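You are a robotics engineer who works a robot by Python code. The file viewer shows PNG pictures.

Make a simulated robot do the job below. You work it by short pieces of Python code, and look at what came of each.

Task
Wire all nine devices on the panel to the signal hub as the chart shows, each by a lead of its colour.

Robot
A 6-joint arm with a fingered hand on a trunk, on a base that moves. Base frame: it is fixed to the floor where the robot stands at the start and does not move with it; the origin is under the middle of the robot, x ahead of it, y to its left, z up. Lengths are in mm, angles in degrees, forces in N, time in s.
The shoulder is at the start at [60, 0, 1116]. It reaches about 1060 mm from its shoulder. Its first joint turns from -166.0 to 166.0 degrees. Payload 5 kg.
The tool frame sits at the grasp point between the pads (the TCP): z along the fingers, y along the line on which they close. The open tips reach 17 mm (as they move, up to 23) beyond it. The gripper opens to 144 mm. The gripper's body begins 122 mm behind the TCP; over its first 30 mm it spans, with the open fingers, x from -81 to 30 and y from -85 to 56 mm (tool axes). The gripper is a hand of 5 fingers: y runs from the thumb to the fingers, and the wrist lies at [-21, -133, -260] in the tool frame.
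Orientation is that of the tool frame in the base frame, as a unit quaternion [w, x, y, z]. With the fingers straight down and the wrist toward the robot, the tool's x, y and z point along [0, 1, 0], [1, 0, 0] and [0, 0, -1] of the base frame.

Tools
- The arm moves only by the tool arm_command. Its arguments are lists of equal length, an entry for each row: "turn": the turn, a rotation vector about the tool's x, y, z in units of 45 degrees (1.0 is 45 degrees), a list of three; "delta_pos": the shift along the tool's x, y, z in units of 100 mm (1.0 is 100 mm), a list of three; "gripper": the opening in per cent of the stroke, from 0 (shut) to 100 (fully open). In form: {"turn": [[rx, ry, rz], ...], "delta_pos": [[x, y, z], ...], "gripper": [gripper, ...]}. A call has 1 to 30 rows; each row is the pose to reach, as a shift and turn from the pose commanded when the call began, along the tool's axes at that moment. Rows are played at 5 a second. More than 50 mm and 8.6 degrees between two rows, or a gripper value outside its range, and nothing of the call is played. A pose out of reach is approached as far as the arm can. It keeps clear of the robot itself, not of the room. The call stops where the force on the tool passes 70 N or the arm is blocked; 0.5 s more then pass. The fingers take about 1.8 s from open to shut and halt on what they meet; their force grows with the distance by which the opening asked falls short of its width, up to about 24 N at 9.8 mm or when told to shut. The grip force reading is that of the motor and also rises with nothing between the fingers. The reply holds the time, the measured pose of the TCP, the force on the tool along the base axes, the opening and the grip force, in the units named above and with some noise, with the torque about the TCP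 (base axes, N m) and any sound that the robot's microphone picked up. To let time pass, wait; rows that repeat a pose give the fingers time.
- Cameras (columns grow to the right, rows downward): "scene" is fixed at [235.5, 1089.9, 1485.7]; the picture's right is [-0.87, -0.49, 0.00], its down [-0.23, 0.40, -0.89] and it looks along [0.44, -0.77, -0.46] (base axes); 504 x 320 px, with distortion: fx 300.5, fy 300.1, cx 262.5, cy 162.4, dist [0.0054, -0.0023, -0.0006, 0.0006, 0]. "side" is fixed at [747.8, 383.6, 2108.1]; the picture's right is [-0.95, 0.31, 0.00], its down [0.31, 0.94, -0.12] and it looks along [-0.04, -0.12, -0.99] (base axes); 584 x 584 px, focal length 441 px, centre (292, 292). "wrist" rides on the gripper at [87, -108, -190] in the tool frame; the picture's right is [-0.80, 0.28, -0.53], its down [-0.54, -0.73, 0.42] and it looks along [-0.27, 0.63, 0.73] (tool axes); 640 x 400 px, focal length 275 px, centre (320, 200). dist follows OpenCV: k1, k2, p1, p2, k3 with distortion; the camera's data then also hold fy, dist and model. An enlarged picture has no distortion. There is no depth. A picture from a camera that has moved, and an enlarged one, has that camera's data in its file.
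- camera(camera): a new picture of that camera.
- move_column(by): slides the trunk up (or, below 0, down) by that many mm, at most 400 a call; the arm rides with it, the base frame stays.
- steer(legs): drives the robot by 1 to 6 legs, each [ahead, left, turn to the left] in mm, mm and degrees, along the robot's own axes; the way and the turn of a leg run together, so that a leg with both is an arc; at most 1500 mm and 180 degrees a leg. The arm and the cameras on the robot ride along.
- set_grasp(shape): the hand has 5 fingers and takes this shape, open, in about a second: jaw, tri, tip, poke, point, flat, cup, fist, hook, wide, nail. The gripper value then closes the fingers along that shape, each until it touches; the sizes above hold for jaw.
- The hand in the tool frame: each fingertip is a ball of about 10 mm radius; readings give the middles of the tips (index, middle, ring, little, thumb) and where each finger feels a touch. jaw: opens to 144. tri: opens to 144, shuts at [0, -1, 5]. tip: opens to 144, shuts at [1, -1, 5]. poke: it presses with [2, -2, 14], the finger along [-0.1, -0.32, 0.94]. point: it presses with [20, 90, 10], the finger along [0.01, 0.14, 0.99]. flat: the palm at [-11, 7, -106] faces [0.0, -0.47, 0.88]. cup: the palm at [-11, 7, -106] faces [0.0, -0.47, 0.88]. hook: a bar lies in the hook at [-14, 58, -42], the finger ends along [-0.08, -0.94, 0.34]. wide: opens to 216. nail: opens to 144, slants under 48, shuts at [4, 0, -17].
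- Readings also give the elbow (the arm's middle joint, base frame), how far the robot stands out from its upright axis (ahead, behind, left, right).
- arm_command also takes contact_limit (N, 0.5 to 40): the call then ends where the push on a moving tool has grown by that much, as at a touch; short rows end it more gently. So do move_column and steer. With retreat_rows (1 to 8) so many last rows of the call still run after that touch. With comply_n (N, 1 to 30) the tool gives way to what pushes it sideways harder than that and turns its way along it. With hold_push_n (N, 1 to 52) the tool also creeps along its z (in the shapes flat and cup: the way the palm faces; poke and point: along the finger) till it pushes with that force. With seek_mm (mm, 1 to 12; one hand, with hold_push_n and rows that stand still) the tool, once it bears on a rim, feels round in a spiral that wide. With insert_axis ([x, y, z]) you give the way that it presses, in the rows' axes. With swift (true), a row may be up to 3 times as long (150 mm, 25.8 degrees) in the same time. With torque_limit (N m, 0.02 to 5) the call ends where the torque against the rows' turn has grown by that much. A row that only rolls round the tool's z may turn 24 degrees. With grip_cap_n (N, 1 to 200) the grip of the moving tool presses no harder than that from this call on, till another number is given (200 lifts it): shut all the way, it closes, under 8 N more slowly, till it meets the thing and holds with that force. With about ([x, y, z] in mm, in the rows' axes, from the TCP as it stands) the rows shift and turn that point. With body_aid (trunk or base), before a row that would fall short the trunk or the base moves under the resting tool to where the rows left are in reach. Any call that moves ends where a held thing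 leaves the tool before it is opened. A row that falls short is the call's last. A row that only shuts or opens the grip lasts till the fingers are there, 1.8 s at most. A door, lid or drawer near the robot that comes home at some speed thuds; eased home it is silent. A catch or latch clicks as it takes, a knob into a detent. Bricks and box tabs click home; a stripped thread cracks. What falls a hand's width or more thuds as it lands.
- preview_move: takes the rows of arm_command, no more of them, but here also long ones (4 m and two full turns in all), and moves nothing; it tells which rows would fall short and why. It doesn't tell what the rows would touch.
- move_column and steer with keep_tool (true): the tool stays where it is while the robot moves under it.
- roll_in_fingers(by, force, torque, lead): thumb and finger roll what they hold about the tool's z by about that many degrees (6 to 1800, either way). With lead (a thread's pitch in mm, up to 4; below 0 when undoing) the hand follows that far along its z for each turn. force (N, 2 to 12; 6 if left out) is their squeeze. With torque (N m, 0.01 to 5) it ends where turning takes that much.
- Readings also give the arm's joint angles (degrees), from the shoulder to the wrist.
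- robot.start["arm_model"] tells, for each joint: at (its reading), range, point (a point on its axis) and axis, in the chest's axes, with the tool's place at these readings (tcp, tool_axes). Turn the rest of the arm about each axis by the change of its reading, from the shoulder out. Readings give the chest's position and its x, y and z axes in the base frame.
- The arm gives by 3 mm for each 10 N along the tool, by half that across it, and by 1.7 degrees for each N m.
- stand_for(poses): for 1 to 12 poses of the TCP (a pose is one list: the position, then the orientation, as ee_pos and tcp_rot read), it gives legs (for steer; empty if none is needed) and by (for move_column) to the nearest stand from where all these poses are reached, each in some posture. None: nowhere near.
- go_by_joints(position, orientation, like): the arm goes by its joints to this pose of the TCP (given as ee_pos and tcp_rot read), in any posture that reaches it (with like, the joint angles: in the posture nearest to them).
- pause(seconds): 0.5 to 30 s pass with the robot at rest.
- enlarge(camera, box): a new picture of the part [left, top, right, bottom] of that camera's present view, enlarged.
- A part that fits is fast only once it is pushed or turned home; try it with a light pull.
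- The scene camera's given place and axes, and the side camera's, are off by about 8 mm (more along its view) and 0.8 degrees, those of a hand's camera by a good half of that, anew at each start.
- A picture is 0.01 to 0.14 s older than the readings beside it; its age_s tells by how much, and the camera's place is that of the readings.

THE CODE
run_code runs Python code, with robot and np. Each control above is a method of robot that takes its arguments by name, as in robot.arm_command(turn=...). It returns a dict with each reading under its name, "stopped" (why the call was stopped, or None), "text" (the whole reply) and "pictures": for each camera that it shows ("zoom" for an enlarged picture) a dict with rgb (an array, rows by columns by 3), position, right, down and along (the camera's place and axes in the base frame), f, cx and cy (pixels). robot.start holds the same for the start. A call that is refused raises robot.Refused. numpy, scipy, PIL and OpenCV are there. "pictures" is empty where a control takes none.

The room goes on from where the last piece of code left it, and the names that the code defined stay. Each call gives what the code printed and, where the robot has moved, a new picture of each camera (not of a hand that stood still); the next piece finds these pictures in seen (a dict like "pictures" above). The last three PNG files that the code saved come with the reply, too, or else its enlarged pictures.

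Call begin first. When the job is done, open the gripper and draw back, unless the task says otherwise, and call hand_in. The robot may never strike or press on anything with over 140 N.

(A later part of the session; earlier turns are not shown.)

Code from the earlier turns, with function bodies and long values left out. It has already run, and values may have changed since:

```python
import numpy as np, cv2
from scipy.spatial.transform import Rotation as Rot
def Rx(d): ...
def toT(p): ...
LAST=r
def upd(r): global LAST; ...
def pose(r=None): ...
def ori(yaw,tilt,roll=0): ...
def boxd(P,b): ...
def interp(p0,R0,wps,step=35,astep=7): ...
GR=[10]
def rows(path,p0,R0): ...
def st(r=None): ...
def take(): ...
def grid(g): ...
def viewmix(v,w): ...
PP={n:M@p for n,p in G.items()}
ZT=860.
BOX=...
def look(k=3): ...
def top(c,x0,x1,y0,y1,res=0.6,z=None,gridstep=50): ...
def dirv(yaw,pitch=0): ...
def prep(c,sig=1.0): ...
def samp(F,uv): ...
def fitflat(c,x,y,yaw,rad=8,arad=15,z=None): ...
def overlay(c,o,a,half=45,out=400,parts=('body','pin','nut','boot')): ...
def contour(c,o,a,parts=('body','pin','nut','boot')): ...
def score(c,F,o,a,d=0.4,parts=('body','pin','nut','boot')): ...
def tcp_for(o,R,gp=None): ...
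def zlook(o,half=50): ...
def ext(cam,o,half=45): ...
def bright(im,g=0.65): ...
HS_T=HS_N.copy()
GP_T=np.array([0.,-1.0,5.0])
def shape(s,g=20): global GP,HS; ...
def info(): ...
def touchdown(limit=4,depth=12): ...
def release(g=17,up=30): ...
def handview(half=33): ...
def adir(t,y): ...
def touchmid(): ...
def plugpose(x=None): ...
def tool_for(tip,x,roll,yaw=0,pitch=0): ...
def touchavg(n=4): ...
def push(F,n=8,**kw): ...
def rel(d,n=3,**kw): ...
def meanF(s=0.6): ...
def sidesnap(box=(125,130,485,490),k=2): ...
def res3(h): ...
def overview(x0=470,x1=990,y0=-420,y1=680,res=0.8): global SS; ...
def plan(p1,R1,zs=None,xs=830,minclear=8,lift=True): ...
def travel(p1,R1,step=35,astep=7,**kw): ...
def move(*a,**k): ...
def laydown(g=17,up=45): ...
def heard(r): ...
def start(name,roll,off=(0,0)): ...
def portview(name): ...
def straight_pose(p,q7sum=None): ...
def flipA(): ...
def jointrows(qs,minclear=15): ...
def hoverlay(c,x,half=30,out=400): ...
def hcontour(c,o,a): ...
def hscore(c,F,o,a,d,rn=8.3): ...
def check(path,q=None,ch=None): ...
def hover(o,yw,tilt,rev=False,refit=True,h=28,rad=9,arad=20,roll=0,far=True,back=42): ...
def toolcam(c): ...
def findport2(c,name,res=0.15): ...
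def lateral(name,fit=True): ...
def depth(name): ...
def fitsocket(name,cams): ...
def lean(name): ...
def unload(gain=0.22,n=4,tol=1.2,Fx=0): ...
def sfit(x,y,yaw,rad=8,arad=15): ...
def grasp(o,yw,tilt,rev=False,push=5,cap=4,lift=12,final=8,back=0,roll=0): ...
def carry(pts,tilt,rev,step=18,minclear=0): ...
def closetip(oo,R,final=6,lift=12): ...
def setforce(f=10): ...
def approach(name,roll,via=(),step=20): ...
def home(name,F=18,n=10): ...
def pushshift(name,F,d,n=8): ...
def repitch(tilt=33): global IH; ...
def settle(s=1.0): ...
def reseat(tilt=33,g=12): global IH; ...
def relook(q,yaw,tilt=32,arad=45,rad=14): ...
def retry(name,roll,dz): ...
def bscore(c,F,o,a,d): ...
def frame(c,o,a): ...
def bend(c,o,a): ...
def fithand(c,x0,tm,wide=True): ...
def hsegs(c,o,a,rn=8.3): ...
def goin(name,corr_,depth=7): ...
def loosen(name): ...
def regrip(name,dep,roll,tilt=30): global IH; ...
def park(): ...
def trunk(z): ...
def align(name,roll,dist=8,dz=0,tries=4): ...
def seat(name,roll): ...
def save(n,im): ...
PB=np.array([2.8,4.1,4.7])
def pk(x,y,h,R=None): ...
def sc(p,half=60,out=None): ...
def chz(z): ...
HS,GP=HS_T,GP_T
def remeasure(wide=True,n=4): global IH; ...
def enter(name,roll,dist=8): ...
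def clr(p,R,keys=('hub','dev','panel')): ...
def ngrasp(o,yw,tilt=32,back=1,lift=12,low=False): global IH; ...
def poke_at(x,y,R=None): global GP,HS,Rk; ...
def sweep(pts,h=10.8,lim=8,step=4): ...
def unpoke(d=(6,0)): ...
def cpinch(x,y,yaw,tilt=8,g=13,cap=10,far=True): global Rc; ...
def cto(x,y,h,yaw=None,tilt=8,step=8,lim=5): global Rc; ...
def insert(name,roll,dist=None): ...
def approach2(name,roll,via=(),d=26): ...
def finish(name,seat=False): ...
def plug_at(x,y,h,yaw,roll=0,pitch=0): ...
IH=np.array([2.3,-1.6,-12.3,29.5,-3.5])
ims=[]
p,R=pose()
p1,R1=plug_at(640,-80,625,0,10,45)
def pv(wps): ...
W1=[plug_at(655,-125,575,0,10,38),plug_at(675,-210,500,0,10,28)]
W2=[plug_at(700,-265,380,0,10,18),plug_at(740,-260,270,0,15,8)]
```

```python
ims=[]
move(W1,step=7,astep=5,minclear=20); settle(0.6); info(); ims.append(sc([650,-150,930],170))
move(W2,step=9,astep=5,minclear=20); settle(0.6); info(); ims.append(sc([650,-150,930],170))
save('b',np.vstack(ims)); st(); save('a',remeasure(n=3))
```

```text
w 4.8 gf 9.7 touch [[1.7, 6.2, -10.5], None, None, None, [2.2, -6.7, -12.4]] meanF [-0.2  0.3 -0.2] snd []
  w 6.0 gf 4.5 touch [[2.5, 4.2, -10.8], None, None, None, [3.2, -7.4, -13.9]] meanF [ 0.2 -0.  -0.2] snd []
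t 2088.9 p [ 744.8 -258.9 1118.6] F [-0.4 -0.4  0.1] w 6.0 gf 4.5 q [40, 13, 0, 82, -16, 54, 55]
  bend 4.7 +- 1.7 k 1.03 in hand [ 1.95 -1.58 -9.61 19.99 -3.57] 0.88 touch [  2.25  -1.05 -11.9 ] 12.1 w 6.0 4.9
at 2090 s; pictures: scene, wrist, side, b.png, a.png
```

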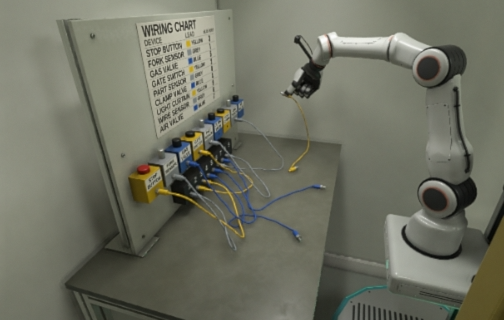

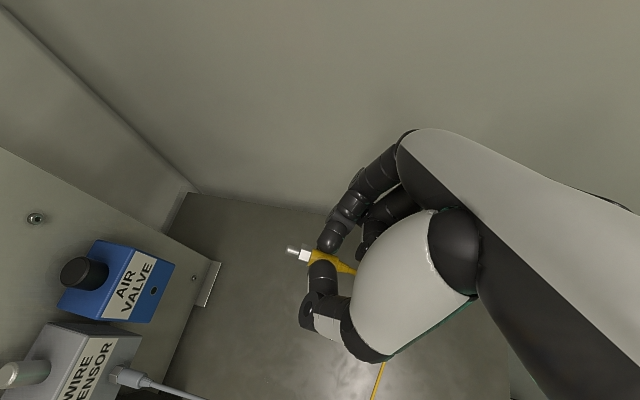

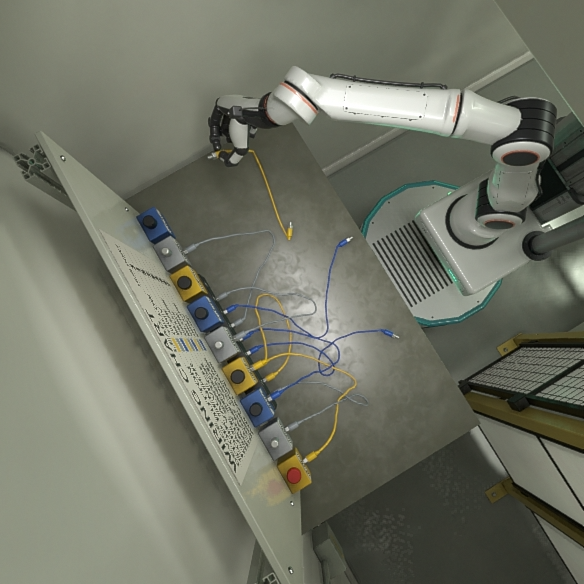

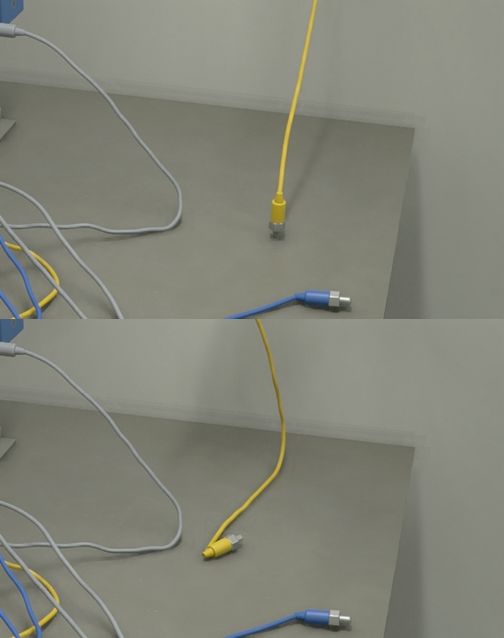

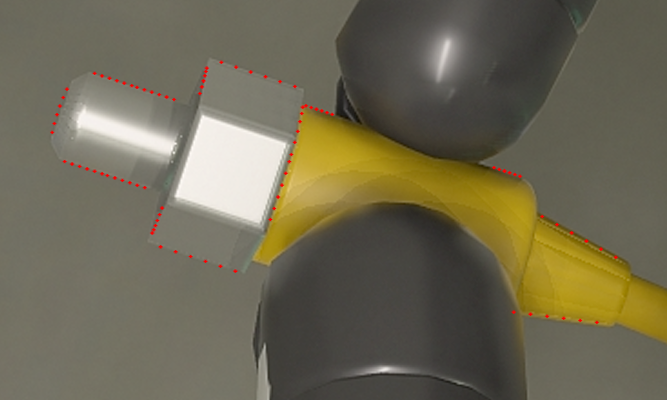

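```python
print(setforce())
def capd(P,rr,a,b,r):
    a=np.asarray(a,float); b=np.asarray(b,float); t=np.clip((P-a)@(b-a)/((b-a)@(b-a)),0,1); d=np.linalg.norm(P-(a+t[:,None]*(b-a)),axis=1)-rr-r; return round(float(d.min()),1),int(d.argmin())
def plugclr(name,x,rl,others,dep=14):
    p_,R_=tool_for(PP[name]+[dep,0,0],x,rl); P=HS[:,:3]@R_.T+p_; out=[]
    for k in others: out.append((k,)+capd(P,HS[:,3],PP[k],PP[k]-[38,0,0],7.5))
    for k in BOX:
        if k.startswith('knob') or k in('dev','panel'):
            d=boxd(P,BOX[k])-HS[:,3]
            if d.min()<25: out.append((k,round(float(d.min()),1),int(d.argmin())))
    return out
for t in (20,30):
  for rl in (22,27,32,36):
    x=IH.copy(); x[3]=t
    if t==30: x[:3]=[2.3,-1.6,-12.3]
    print(t,rl,plugclr('h9',x,rl,['h8','h7','d8']))
```

```text
9.7
20 22 [('h8', 8.3, 3), ('h7', 33.0, 3), ('d8', -0.8, 12), ('panel', 23.6, 18), ('dev', 17.7, 5)]
20 27 [('h8', 11.9, 3), ('h7', 37.0, 3), ('d8', -0.7, 12), ('panel', 23.6, 18), ('dev', 17.7, 5)]
20 32 [('h8', 15.4, 3), ('h7', 41.1, 3), ('d8', 2.1, 12), ('panel', 23.6, 18), ('dev', 16.9, 4)]
20 36 [('h8', 18.3, 3), ('h7', 44.4, 3), ('d8', 1.6, 14), ('panel', 23.6, 18), ('dev', 15.9, 4)]
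30 22 [('h8', 5.1, 3), ('h7', 30.4, 3), ('d8', 19.2, 12)]
30 27 [('h8', 8.8, 3), ('h7', 34.2, 3), ('d8', 19.5, 12)]
30 32 [('h8', 12.4, 3), ('h7', 38.1, 3), ('d8', 21.4, 12)]
30 36 [('h8', 15.2, 3), ('h7', 41.3, 3), ('d8', 24.0, 14), ('dev', 24.2, 4)]
at 2091 s; pictures: scene, wrist, side
```

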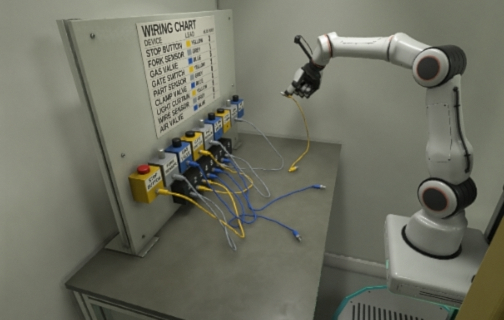

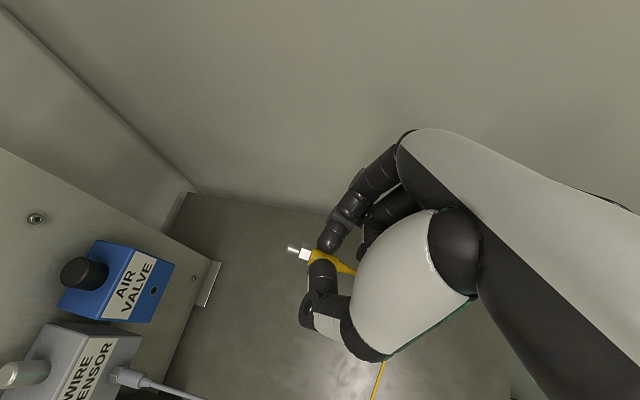

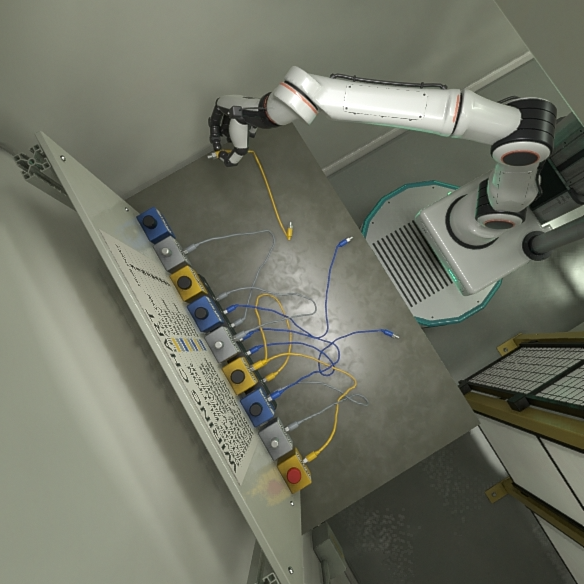

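```python
move([plug_at(790,-260,160,0,5),plug_at(820,-255,60,0,0),plug_at(820,-255,17,0,0)],step=12,astep=5,minclear=-3); settle(0.6); info()
q=laydown(15,22)
o,yw,im=relook(q,0)
save('a',im); save('b',sc([700,-200,900],170))
```

```text
w 4.7 gf 9.9 touch [[1.7, 5.0, -10.0], None, None, None, [3.1, -7.4, -9.7]] meanF [ 0.1 -0.  -0.5] snd []
laid at [ 819.31 -252.79  875.47]
refit [ 821.64 -252.19  867.5 ] 2.2 1.2
at 2104 s; pictures: scene, wrist, side, a.png, b.png
```

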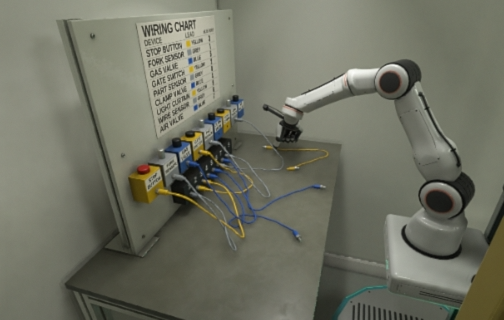

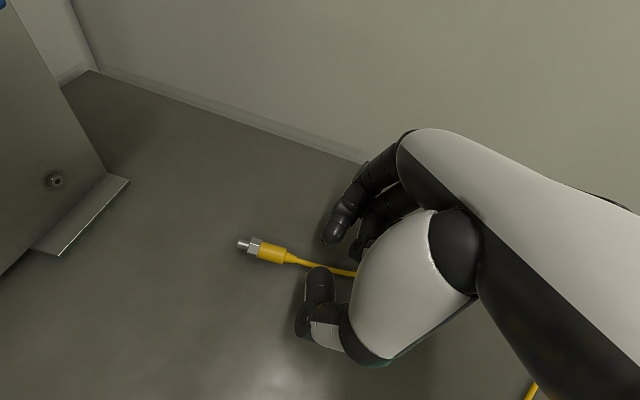

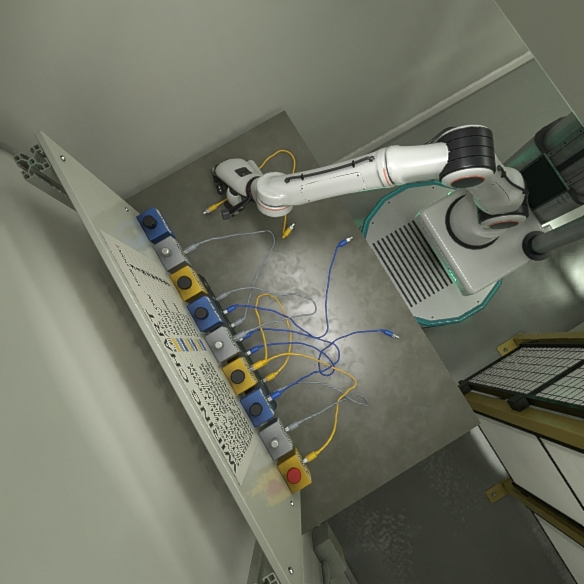

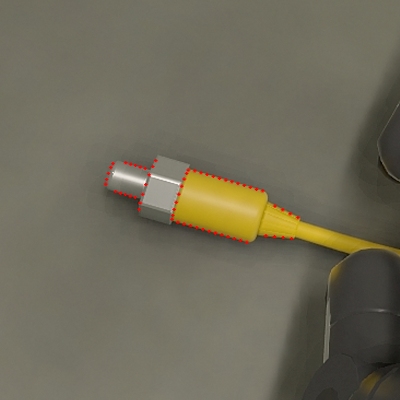

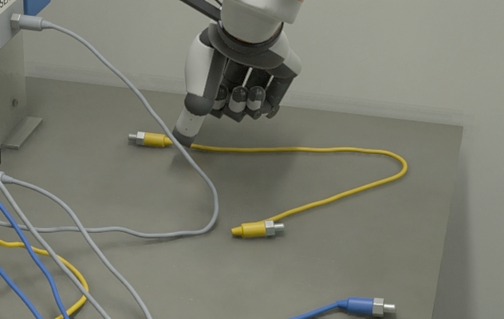

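```python
ok=ngrasp(o,yw,tilt=32,back=0.5); print(ok)
if ok:
    print(setforce()); save('a',remeasure(n=3))
    name='h9'; roll=30; yp=PP[name][1]; port=PP[name]
    print(plugclr('h9',IH,roll,['h8','h7','d8']))
    p,R=pose()
    move([(p+[-20,0,45],R),plug_at(740,-245,150,0,5),plug_at(720,-170,240,0,12),plug_at(730,-30,240,0,22),plug_at(790,-5,160,0,roll)],step=16,astep=5,minclear=0); settle(0.6); info()
    save('b',sc([720,-120,940],200))
```

```text
pinch centre [ 819.88 -252.41  871.87] err [-1.27 -0.15] [None, None, None, None, [-4.1, -25.1, -7.3]]
  w 6.8 gf 8.9 touch [[2.6, 5.9, -14.5], None, None, None, [1.9, -7.8, -15.3]] meanF [-0.3 -0.5  0. ] snd []
True
8.9
  bend -5.4 +- 0.7 k 1.04 in hand [  2.2   -1.33 -12.66  31.1   -2.59] 1.04 touch [  2.65  -1.05 -14.75] 13.9 w 6.8 9.1
[('h8', 10.7, 3), ('h7', 36.1, 3), ('d8', 22.5, 12)]
  w 6.7 gf 9.1 touch [[2.5, 5.0, -14.5], None, None, None, [3.2, -7.8, -15.0]] meanF [ 0.1  0.1 -0.4] snd []
at 2127 s; pictures: scene, wrist, side, a.png, b.png
```

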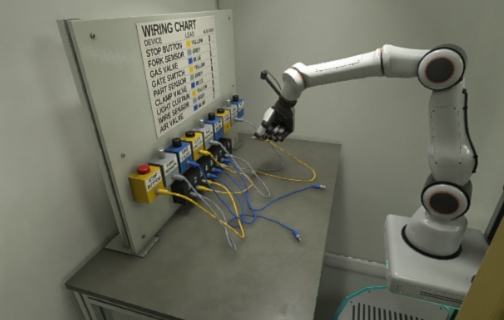

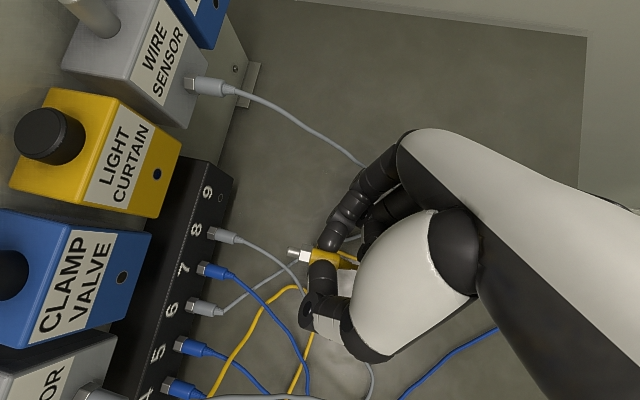

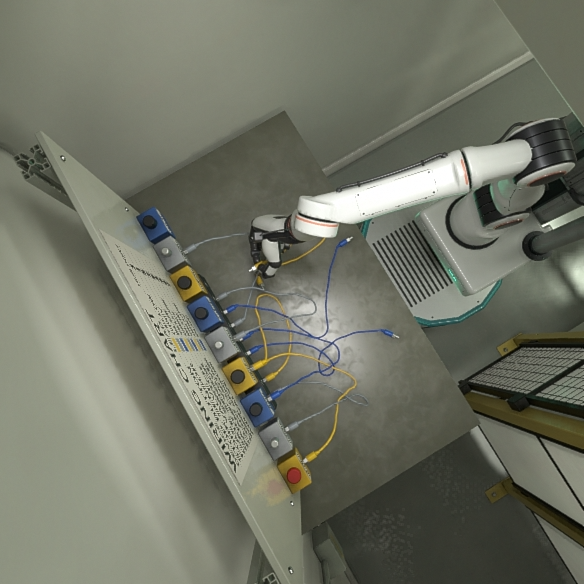

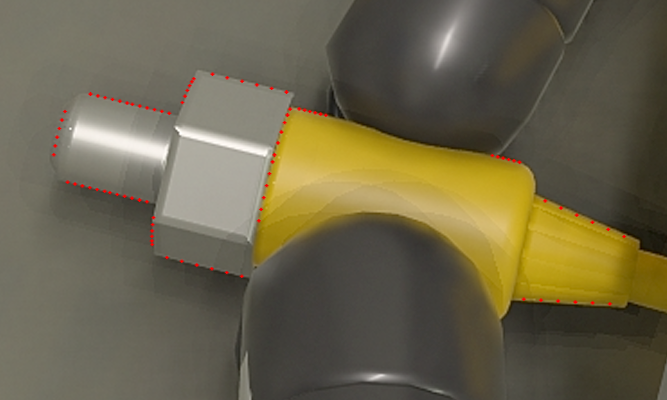

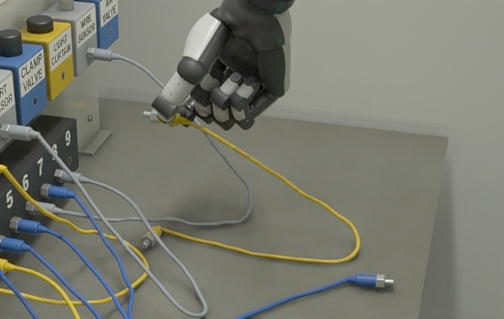

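```python
move([tool_for(port+[-70,35,50],IH,roll),tool_for(port+[-34,14,30],IH,roll)],step=10,astep=5,minclear=0,contact_limit=5); settle(0.5); info()
move([tool_for(port+[-28,2,12],IH,roll),tool_for(port+[-26,0,0],IH,roll)],step=5,minclear=0,contact_limit=4); settle(0.6); info()
setforce(); save('a',remeasure(n=3)); save('b',sc([800,-60,950],130)); save('c',bright(ext('side',port+[-60,-40,60],130)['rgb']))
```

```text
w 6.8 gf 8.9 touch [[2.7, 6.2, -14.1], None, None, None, [3.3, -7.6, -15.0]] meanF [ 0.1  0.2 -0.3] snd []
  w 6.8 gf 9.1 touch [[3.7, 5.5, -14.1], None, None, None, [3.0, -7.9, -15.2]] meanF [ 0.1  0.2 -0.1] snd []
  bend -3.5 +- 0.7 k 1.1 in hand [  2.32  -1.56 -12.59  29.14  -3.31] 0.91 touch [  3.25  -1.25 -14.1 ] 13.9 w 6.8 9.3
at 2136 s; pictures: scene, wrist, side, a.png, b.png, c.png
```

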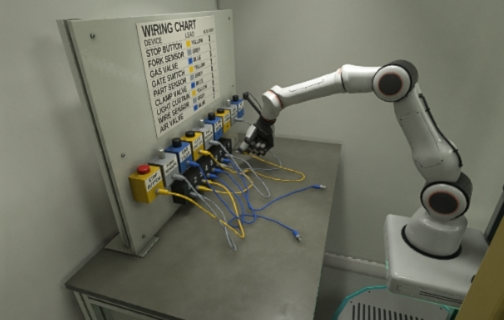

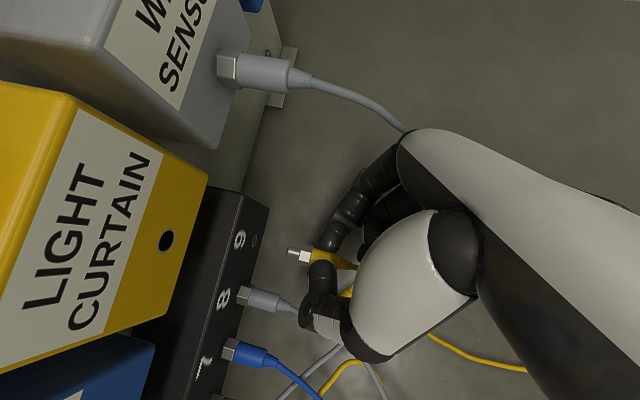

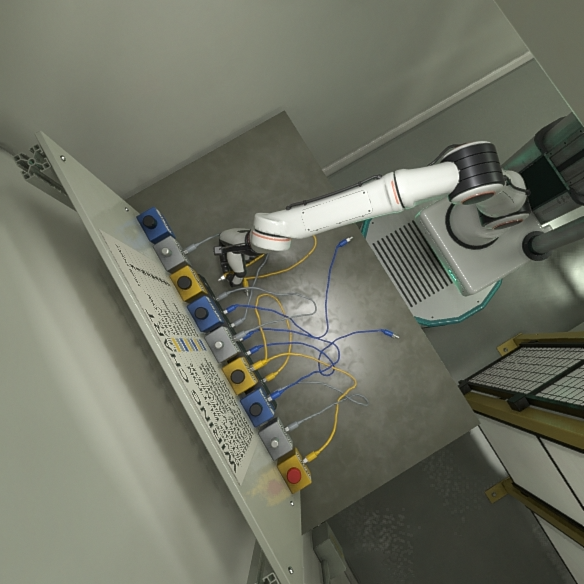

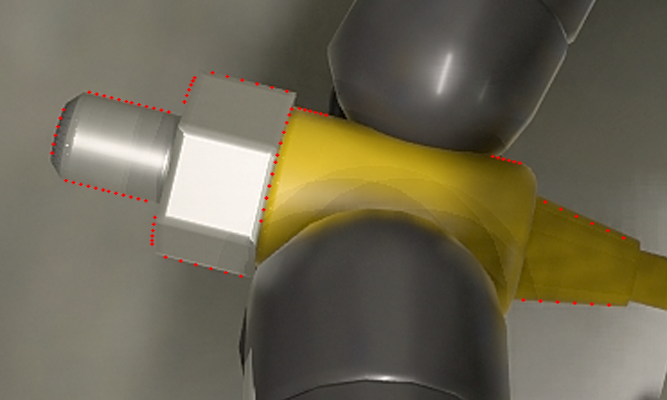

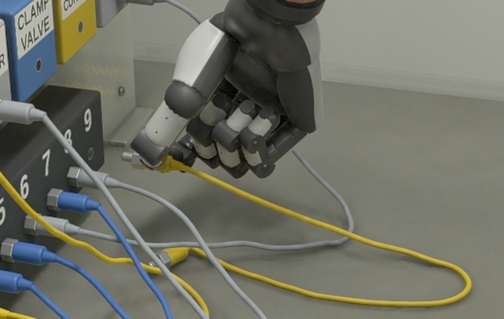

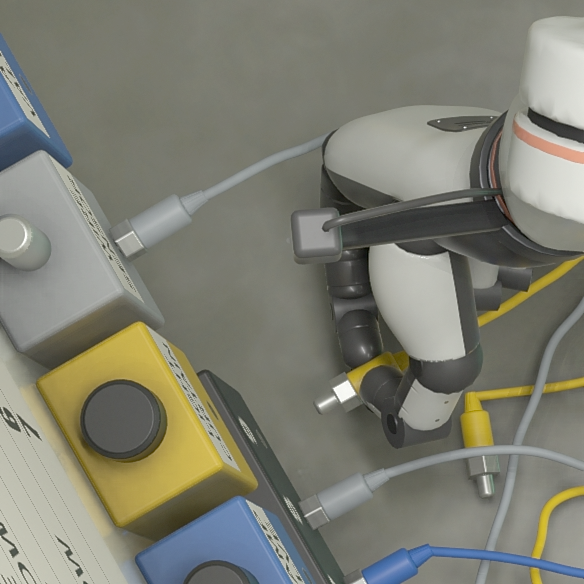

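```python
print(insert(name,roll))
```

```text
clear [('hub', 4.0, 3), ('dev', 24.0, 4), ('panel', 54.2, 18)] (4.0, 'hub', 3)
  bend -2.8 +- 0.7 k 1.13 in hand [  2.11  -1.73 -12.63  28.94  -4.34] 0.96 touch [  2.25  -1.7  -14.7 ] 12.2 w 6.0 9.4
 lateral 0.10 along [-0.    1.    0.04] score 0.65 port seen [ 0.   -0.86  3.82] tip [-7.65 -0.53 -2.03] dir [1.   0.02 0.01]
after [ 4.55 -1.92 -0.43] F [-2.47 -0.2  -0.3 ] stopped []
 deepen [ 8.11 -1.61  1.07] [-7.47  0.08 -0.5 ] []
entered True
  w 5.9 gf 16.3 touch [[2.5, 4.9, -14.2], None, None, None, [3.5, -7.8, -13.3]] meanF [-5.7  0.6 -0.1] snd []
 push [10.8  -3.89 -3.95] [-20.18  -4.28  -4.9 ] ['heard: snap'] None
  w 5.2 gf 24.1 touch [[12.9, 2.4, -8.9], None, None, None, [4.7, -8.5, -12.5]] meanF [-26.4   0.6  -4.2] snd ['heard: snap']
snap True
 pull [ 4.53 -2.94 -1.53] moved -1.0 FAST
True
at 2155 s; pictures: scene, wrist, side, b.png, c.png
```

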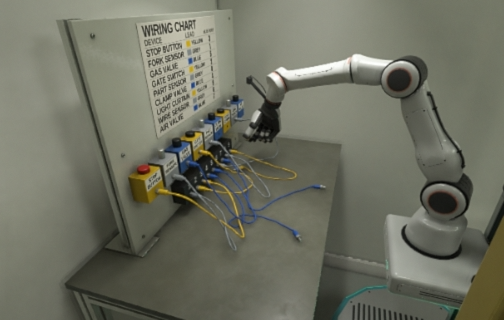

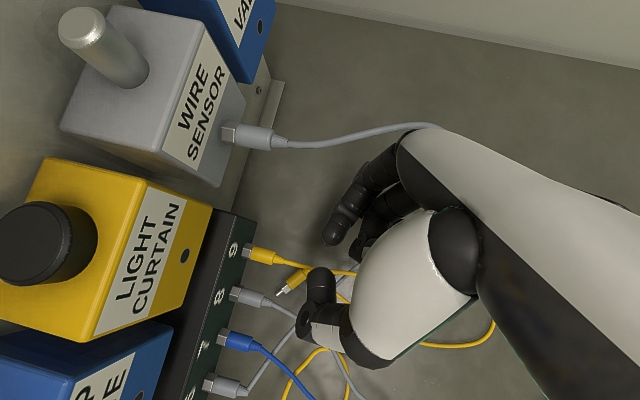

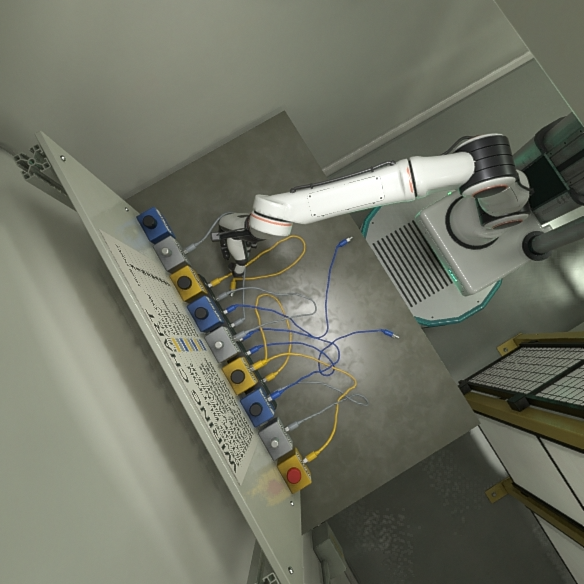

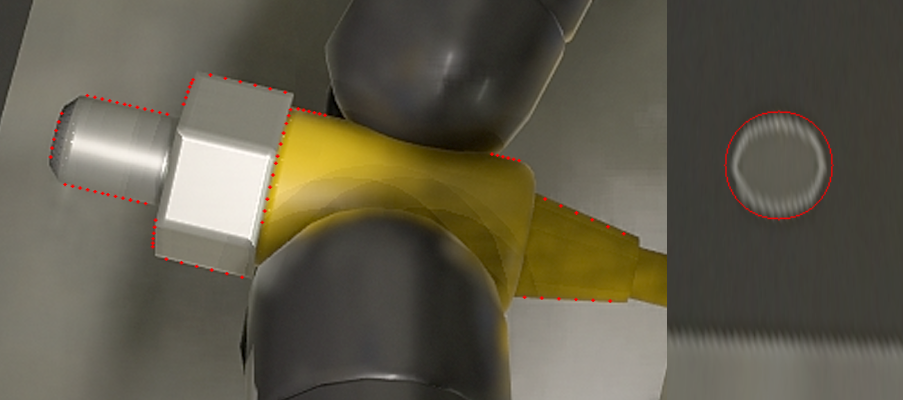

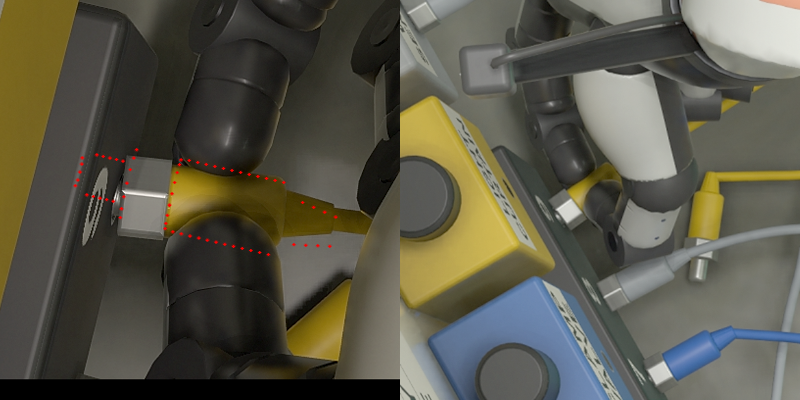

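```python
p,R=pose(); move([(p+[-25,55,15],R),(p+[-90,60,60],R)],step=10,contact_limit=5); settle(0.5); st()
save('c',sc([800,-60,950],150))
p,R=pose(); move([(p+[-50,0,20],R)],step=20)
park(); v=look()
save('a',overview(480,1000,-420,400,0.75)); save('b',top(v,560,950,-230,130,0.45))
```

```text
t 2161.6 p [ 767.9    7.4 1037.5] F [ 0.5 -0.7  0.6] w 22.7 gf 0.1 q [17, 6, 0, 97, -23, 64, 76]
at 2168 s; pictures: scene, wrist, side, c.png, a.png, b.png
```

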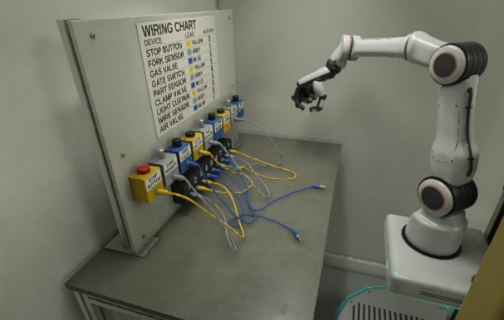

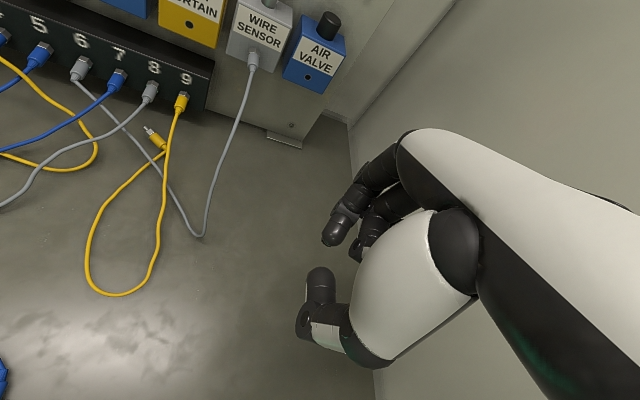

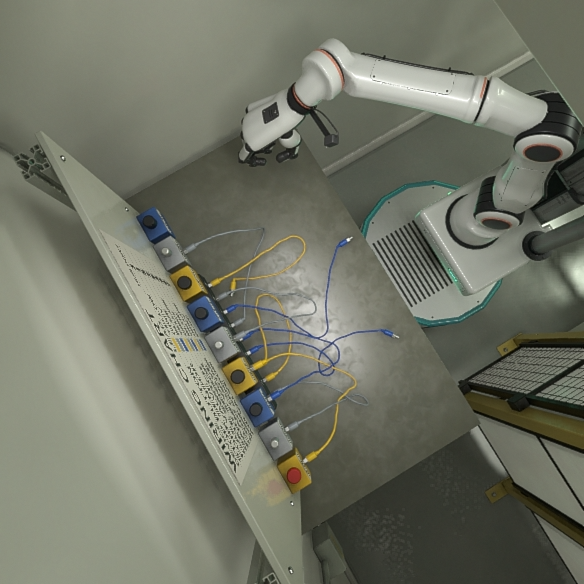

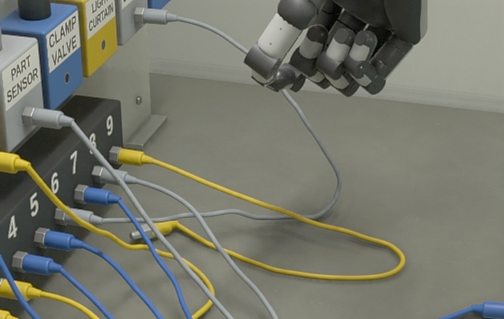

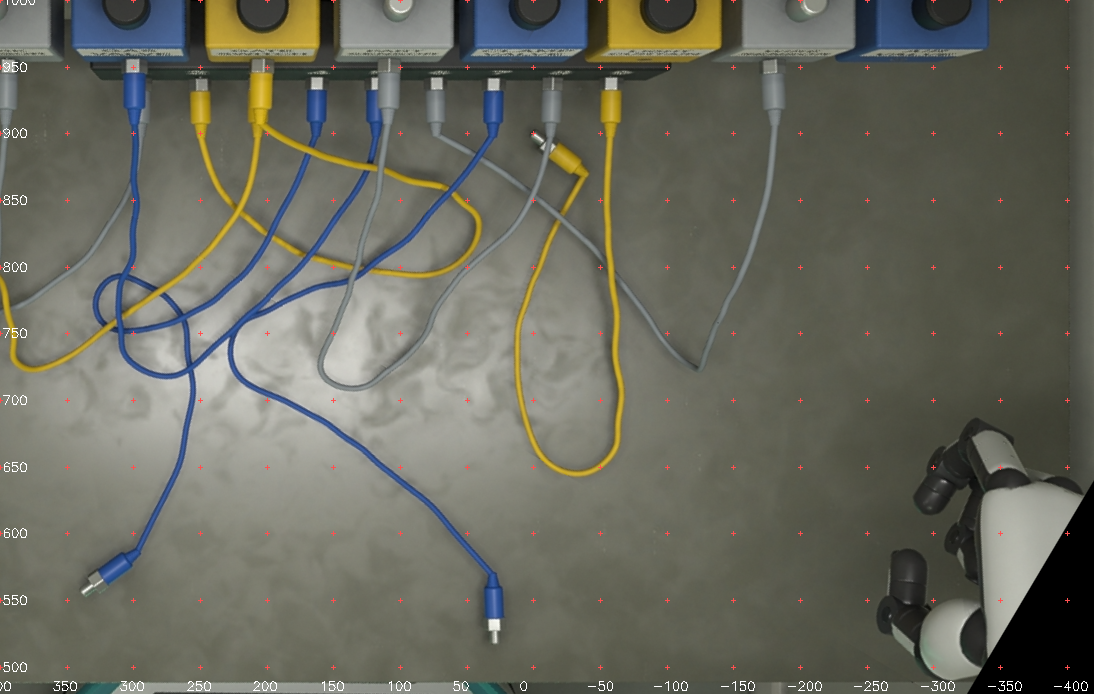

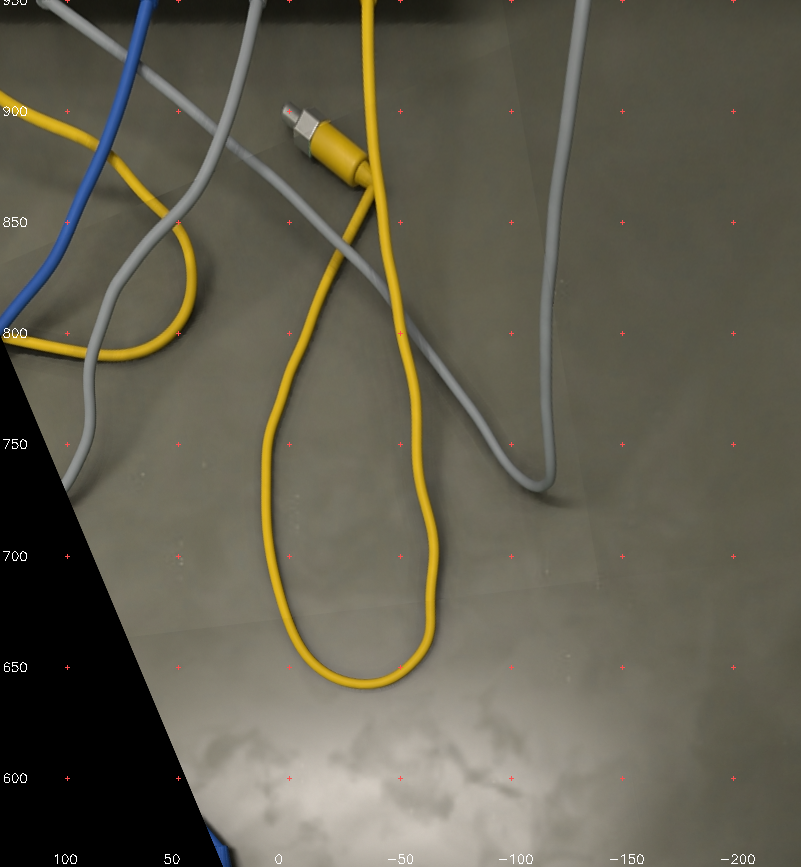

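```python
def pdrag(pts,F=3,step=4):
    p0,R0=pose(); b=p0+R0@PB
    path=interp(p0,R0,[(np.array([x,y,b[2]])-R0@PB,R0) for x,y in pts],step,5)[:30]
    r=upd(robot.arm_command(**rows(path,p0,R0),gripper=[GR[0]]*len(path),hold_push_n=F,insert_axis=(R0.T@[0,0,-1]).tolist()))
    settle(0.5); p,R=pose(); print('ball',(p+R@PB).round(1),'F',toT(r['contact_force']).round(1),r['stopped'],LAST.get('touch'))
Rk=ori(80,5)
travel(pk(745,11,120)[0],Rk,xs=900)
upd(robot.set_grasp(shape='poke')); HS,GP=HS_T,GP_T
move([pk(745,11,32)],step=20,minclear=-20); settle(0.6)
move([pk(745,11,22)],step=4,force=True); settle(0.6); p,R=pose(); e=np.array([745,11,0])-(p+R@PB)*[1,1,0]; print(e)
move([pk(745,11,10)],step=1.2,force=True,contact_limit=2.5); settle(0.5); p,R=pose(); print((p+R@PB).round(1),LAST.get('touch'))
ims=[sc([740,0,875],60)]
pdrag([(690,6)]); ims.append(sc([740,0,875],130))
save('b',np.vstack(ims))
```

```text
[ 1.65 -0.03  0.  ]
[745.5  12.5 874.6] None
ball [691.7   4.  873.2] F [0.4 0.8 3.2] None None
at 2183 s; pictures: scene, wrist, side, b.png
```

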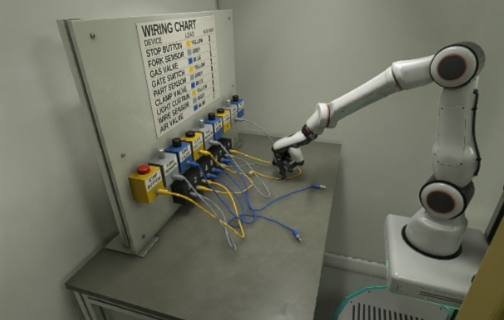

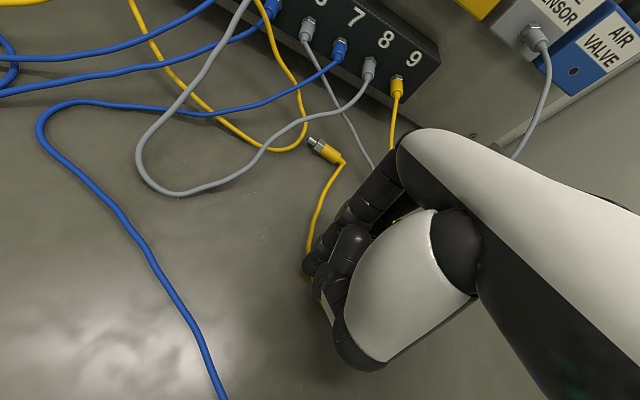

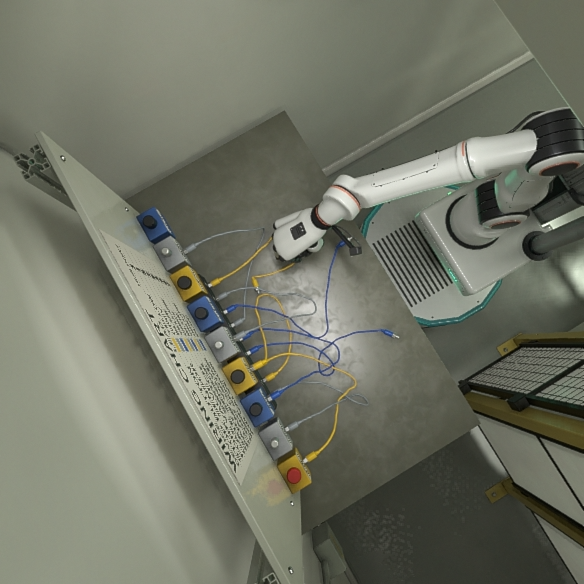

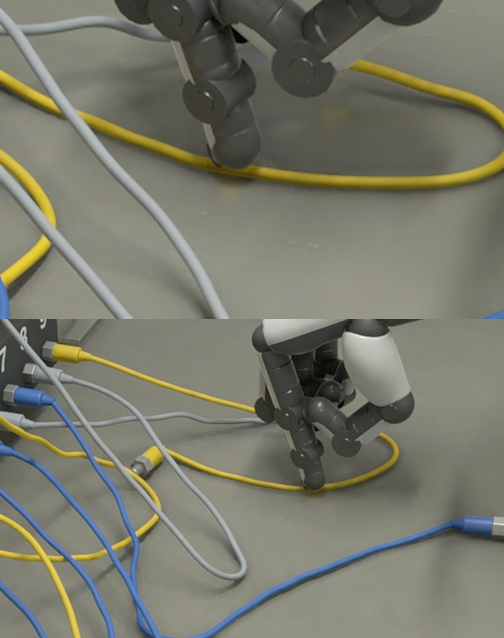

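```python
ims=[]
pdrag([(630,-20)]); ims.append(sc([680,-20,875],140))
pdrag([(570,-60)]); ims.append(sc([680,-20,875],140))
save('b',np.vstack(ims))
```

```text
ball [629.3 -19.1 873.4] F [ 2.8 -0.7  5.5] None None
ball [571.  -59.6 871.7] F [0.4 1.3 4.9] None [[6.9, 6.4, 17.3], None, None, None, None]
at 2193 s; pictures: scene, wrist, side, b.png
```

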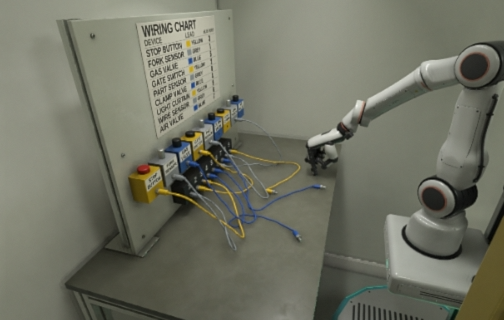

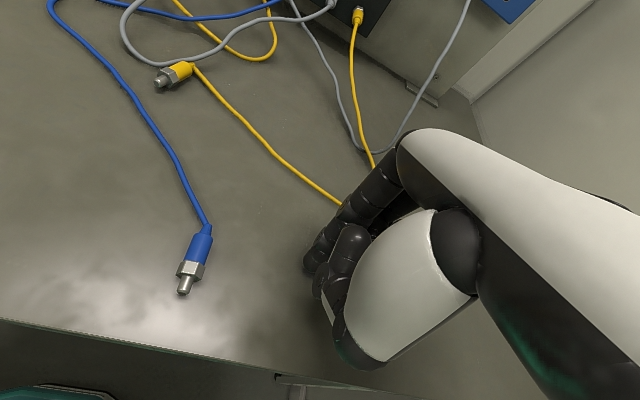

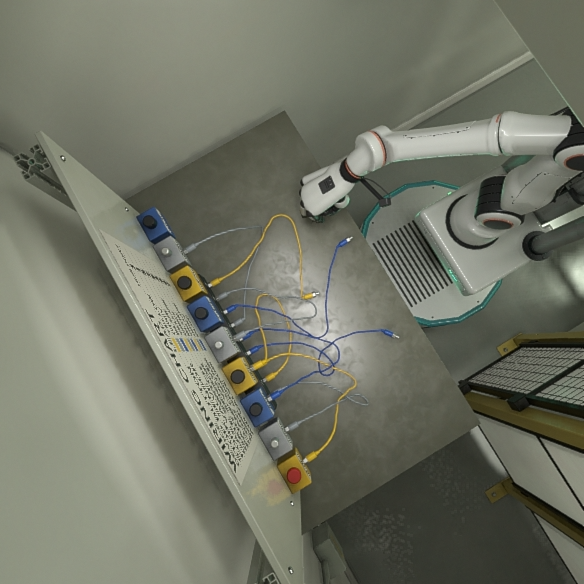

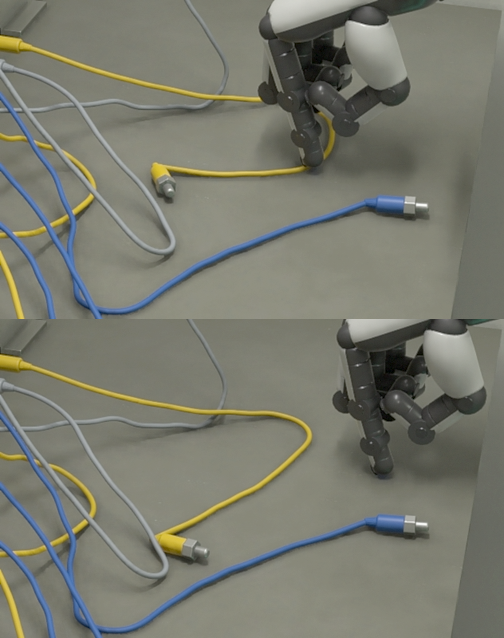

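```python
p,R=pose(); move([(p+[0,0,110],R)],step=20,force=True)
travel([640,-50,1040],ori(75,10)); v=look()
save('a',top(v,500,860,-160,380,0.5))
```

```text
at 2197 s; pictures: scene, wrist, side, a.png
```

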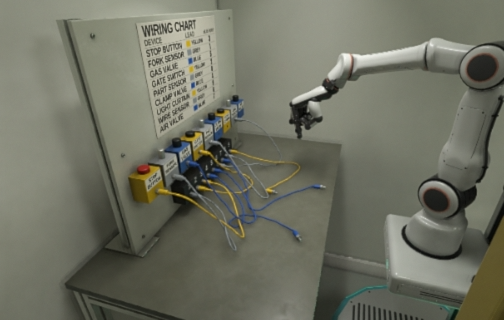

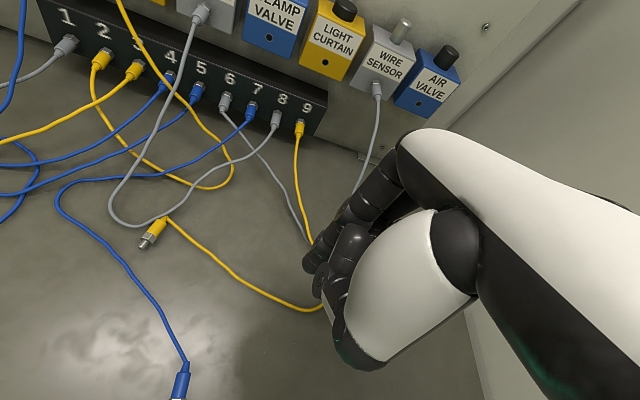

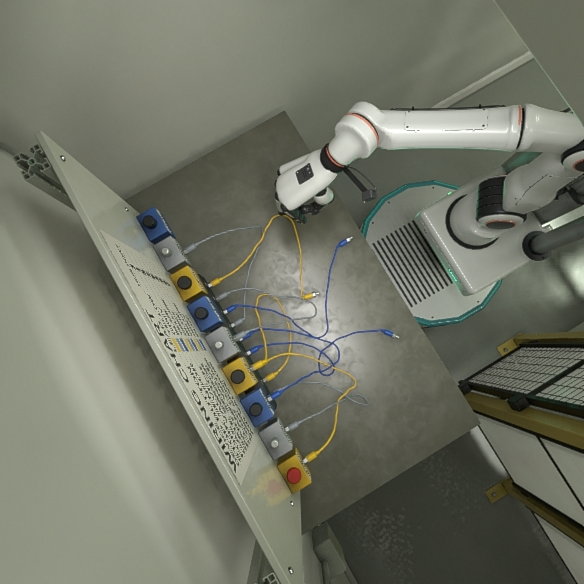

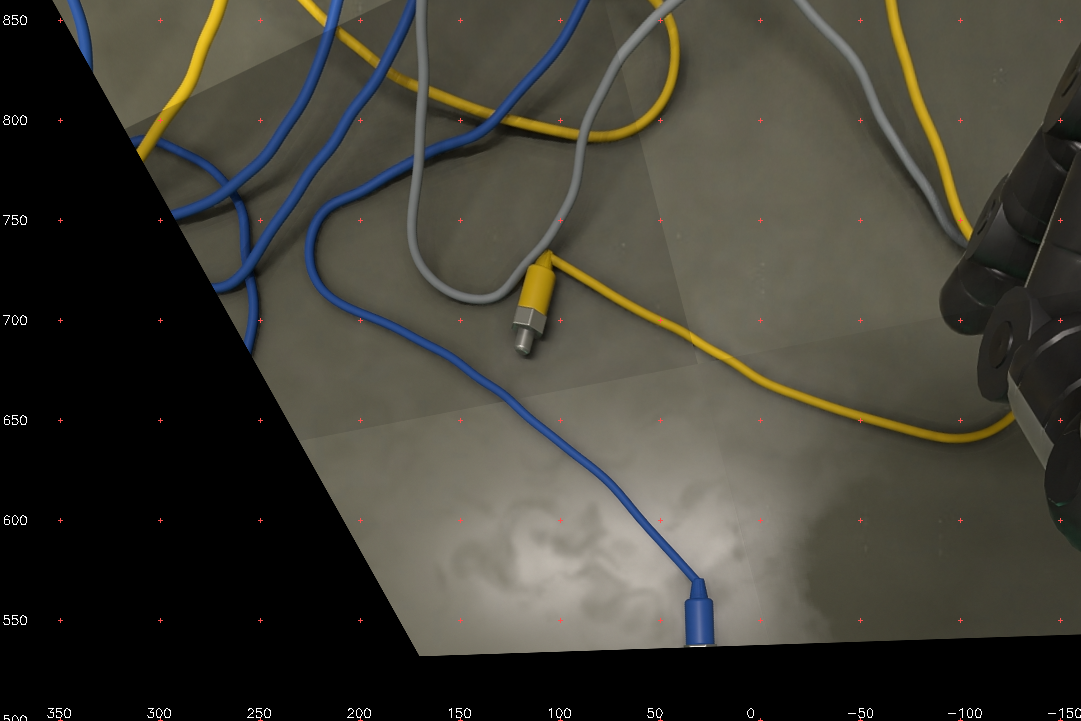

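```python
Rk=ori(75,8)
def pokedown(x,y):
    move([pk(x,y,60),pk(x,y,28)],step=20,minclear=-20); settle(0.5)
    move([pk(x,y,9)],step=2,force=True,contact_limit=2.5); settle(0.5)
    p,R=pose(); b=p+R@PB; print('ball',b.round(1),round(b[2]-ZT,1))
def pokeup(d=(0,0),h=60):
    p,R=pose(); move([(p+[d[0],d[1],5],R),(p+[d[0],d[1],h],R)],step=15,force=True)
pokedown(712,30)
sweep(((680,15),(650,-8)),h=11.3)
pokeup((4,3),120); p,R=pose(); move([(p+[0,-60,30],R)],step=25); v=look()
save('a',top(v,520,800,-100,260,0.45))
```

```text
ball [714.4  31.9 869.7] 9.7
ball [648.4  -9.2 872.3] F [-0.1 -0.   0.4]
at 2213 s; pictures: scene, wrist, side, a.png
```

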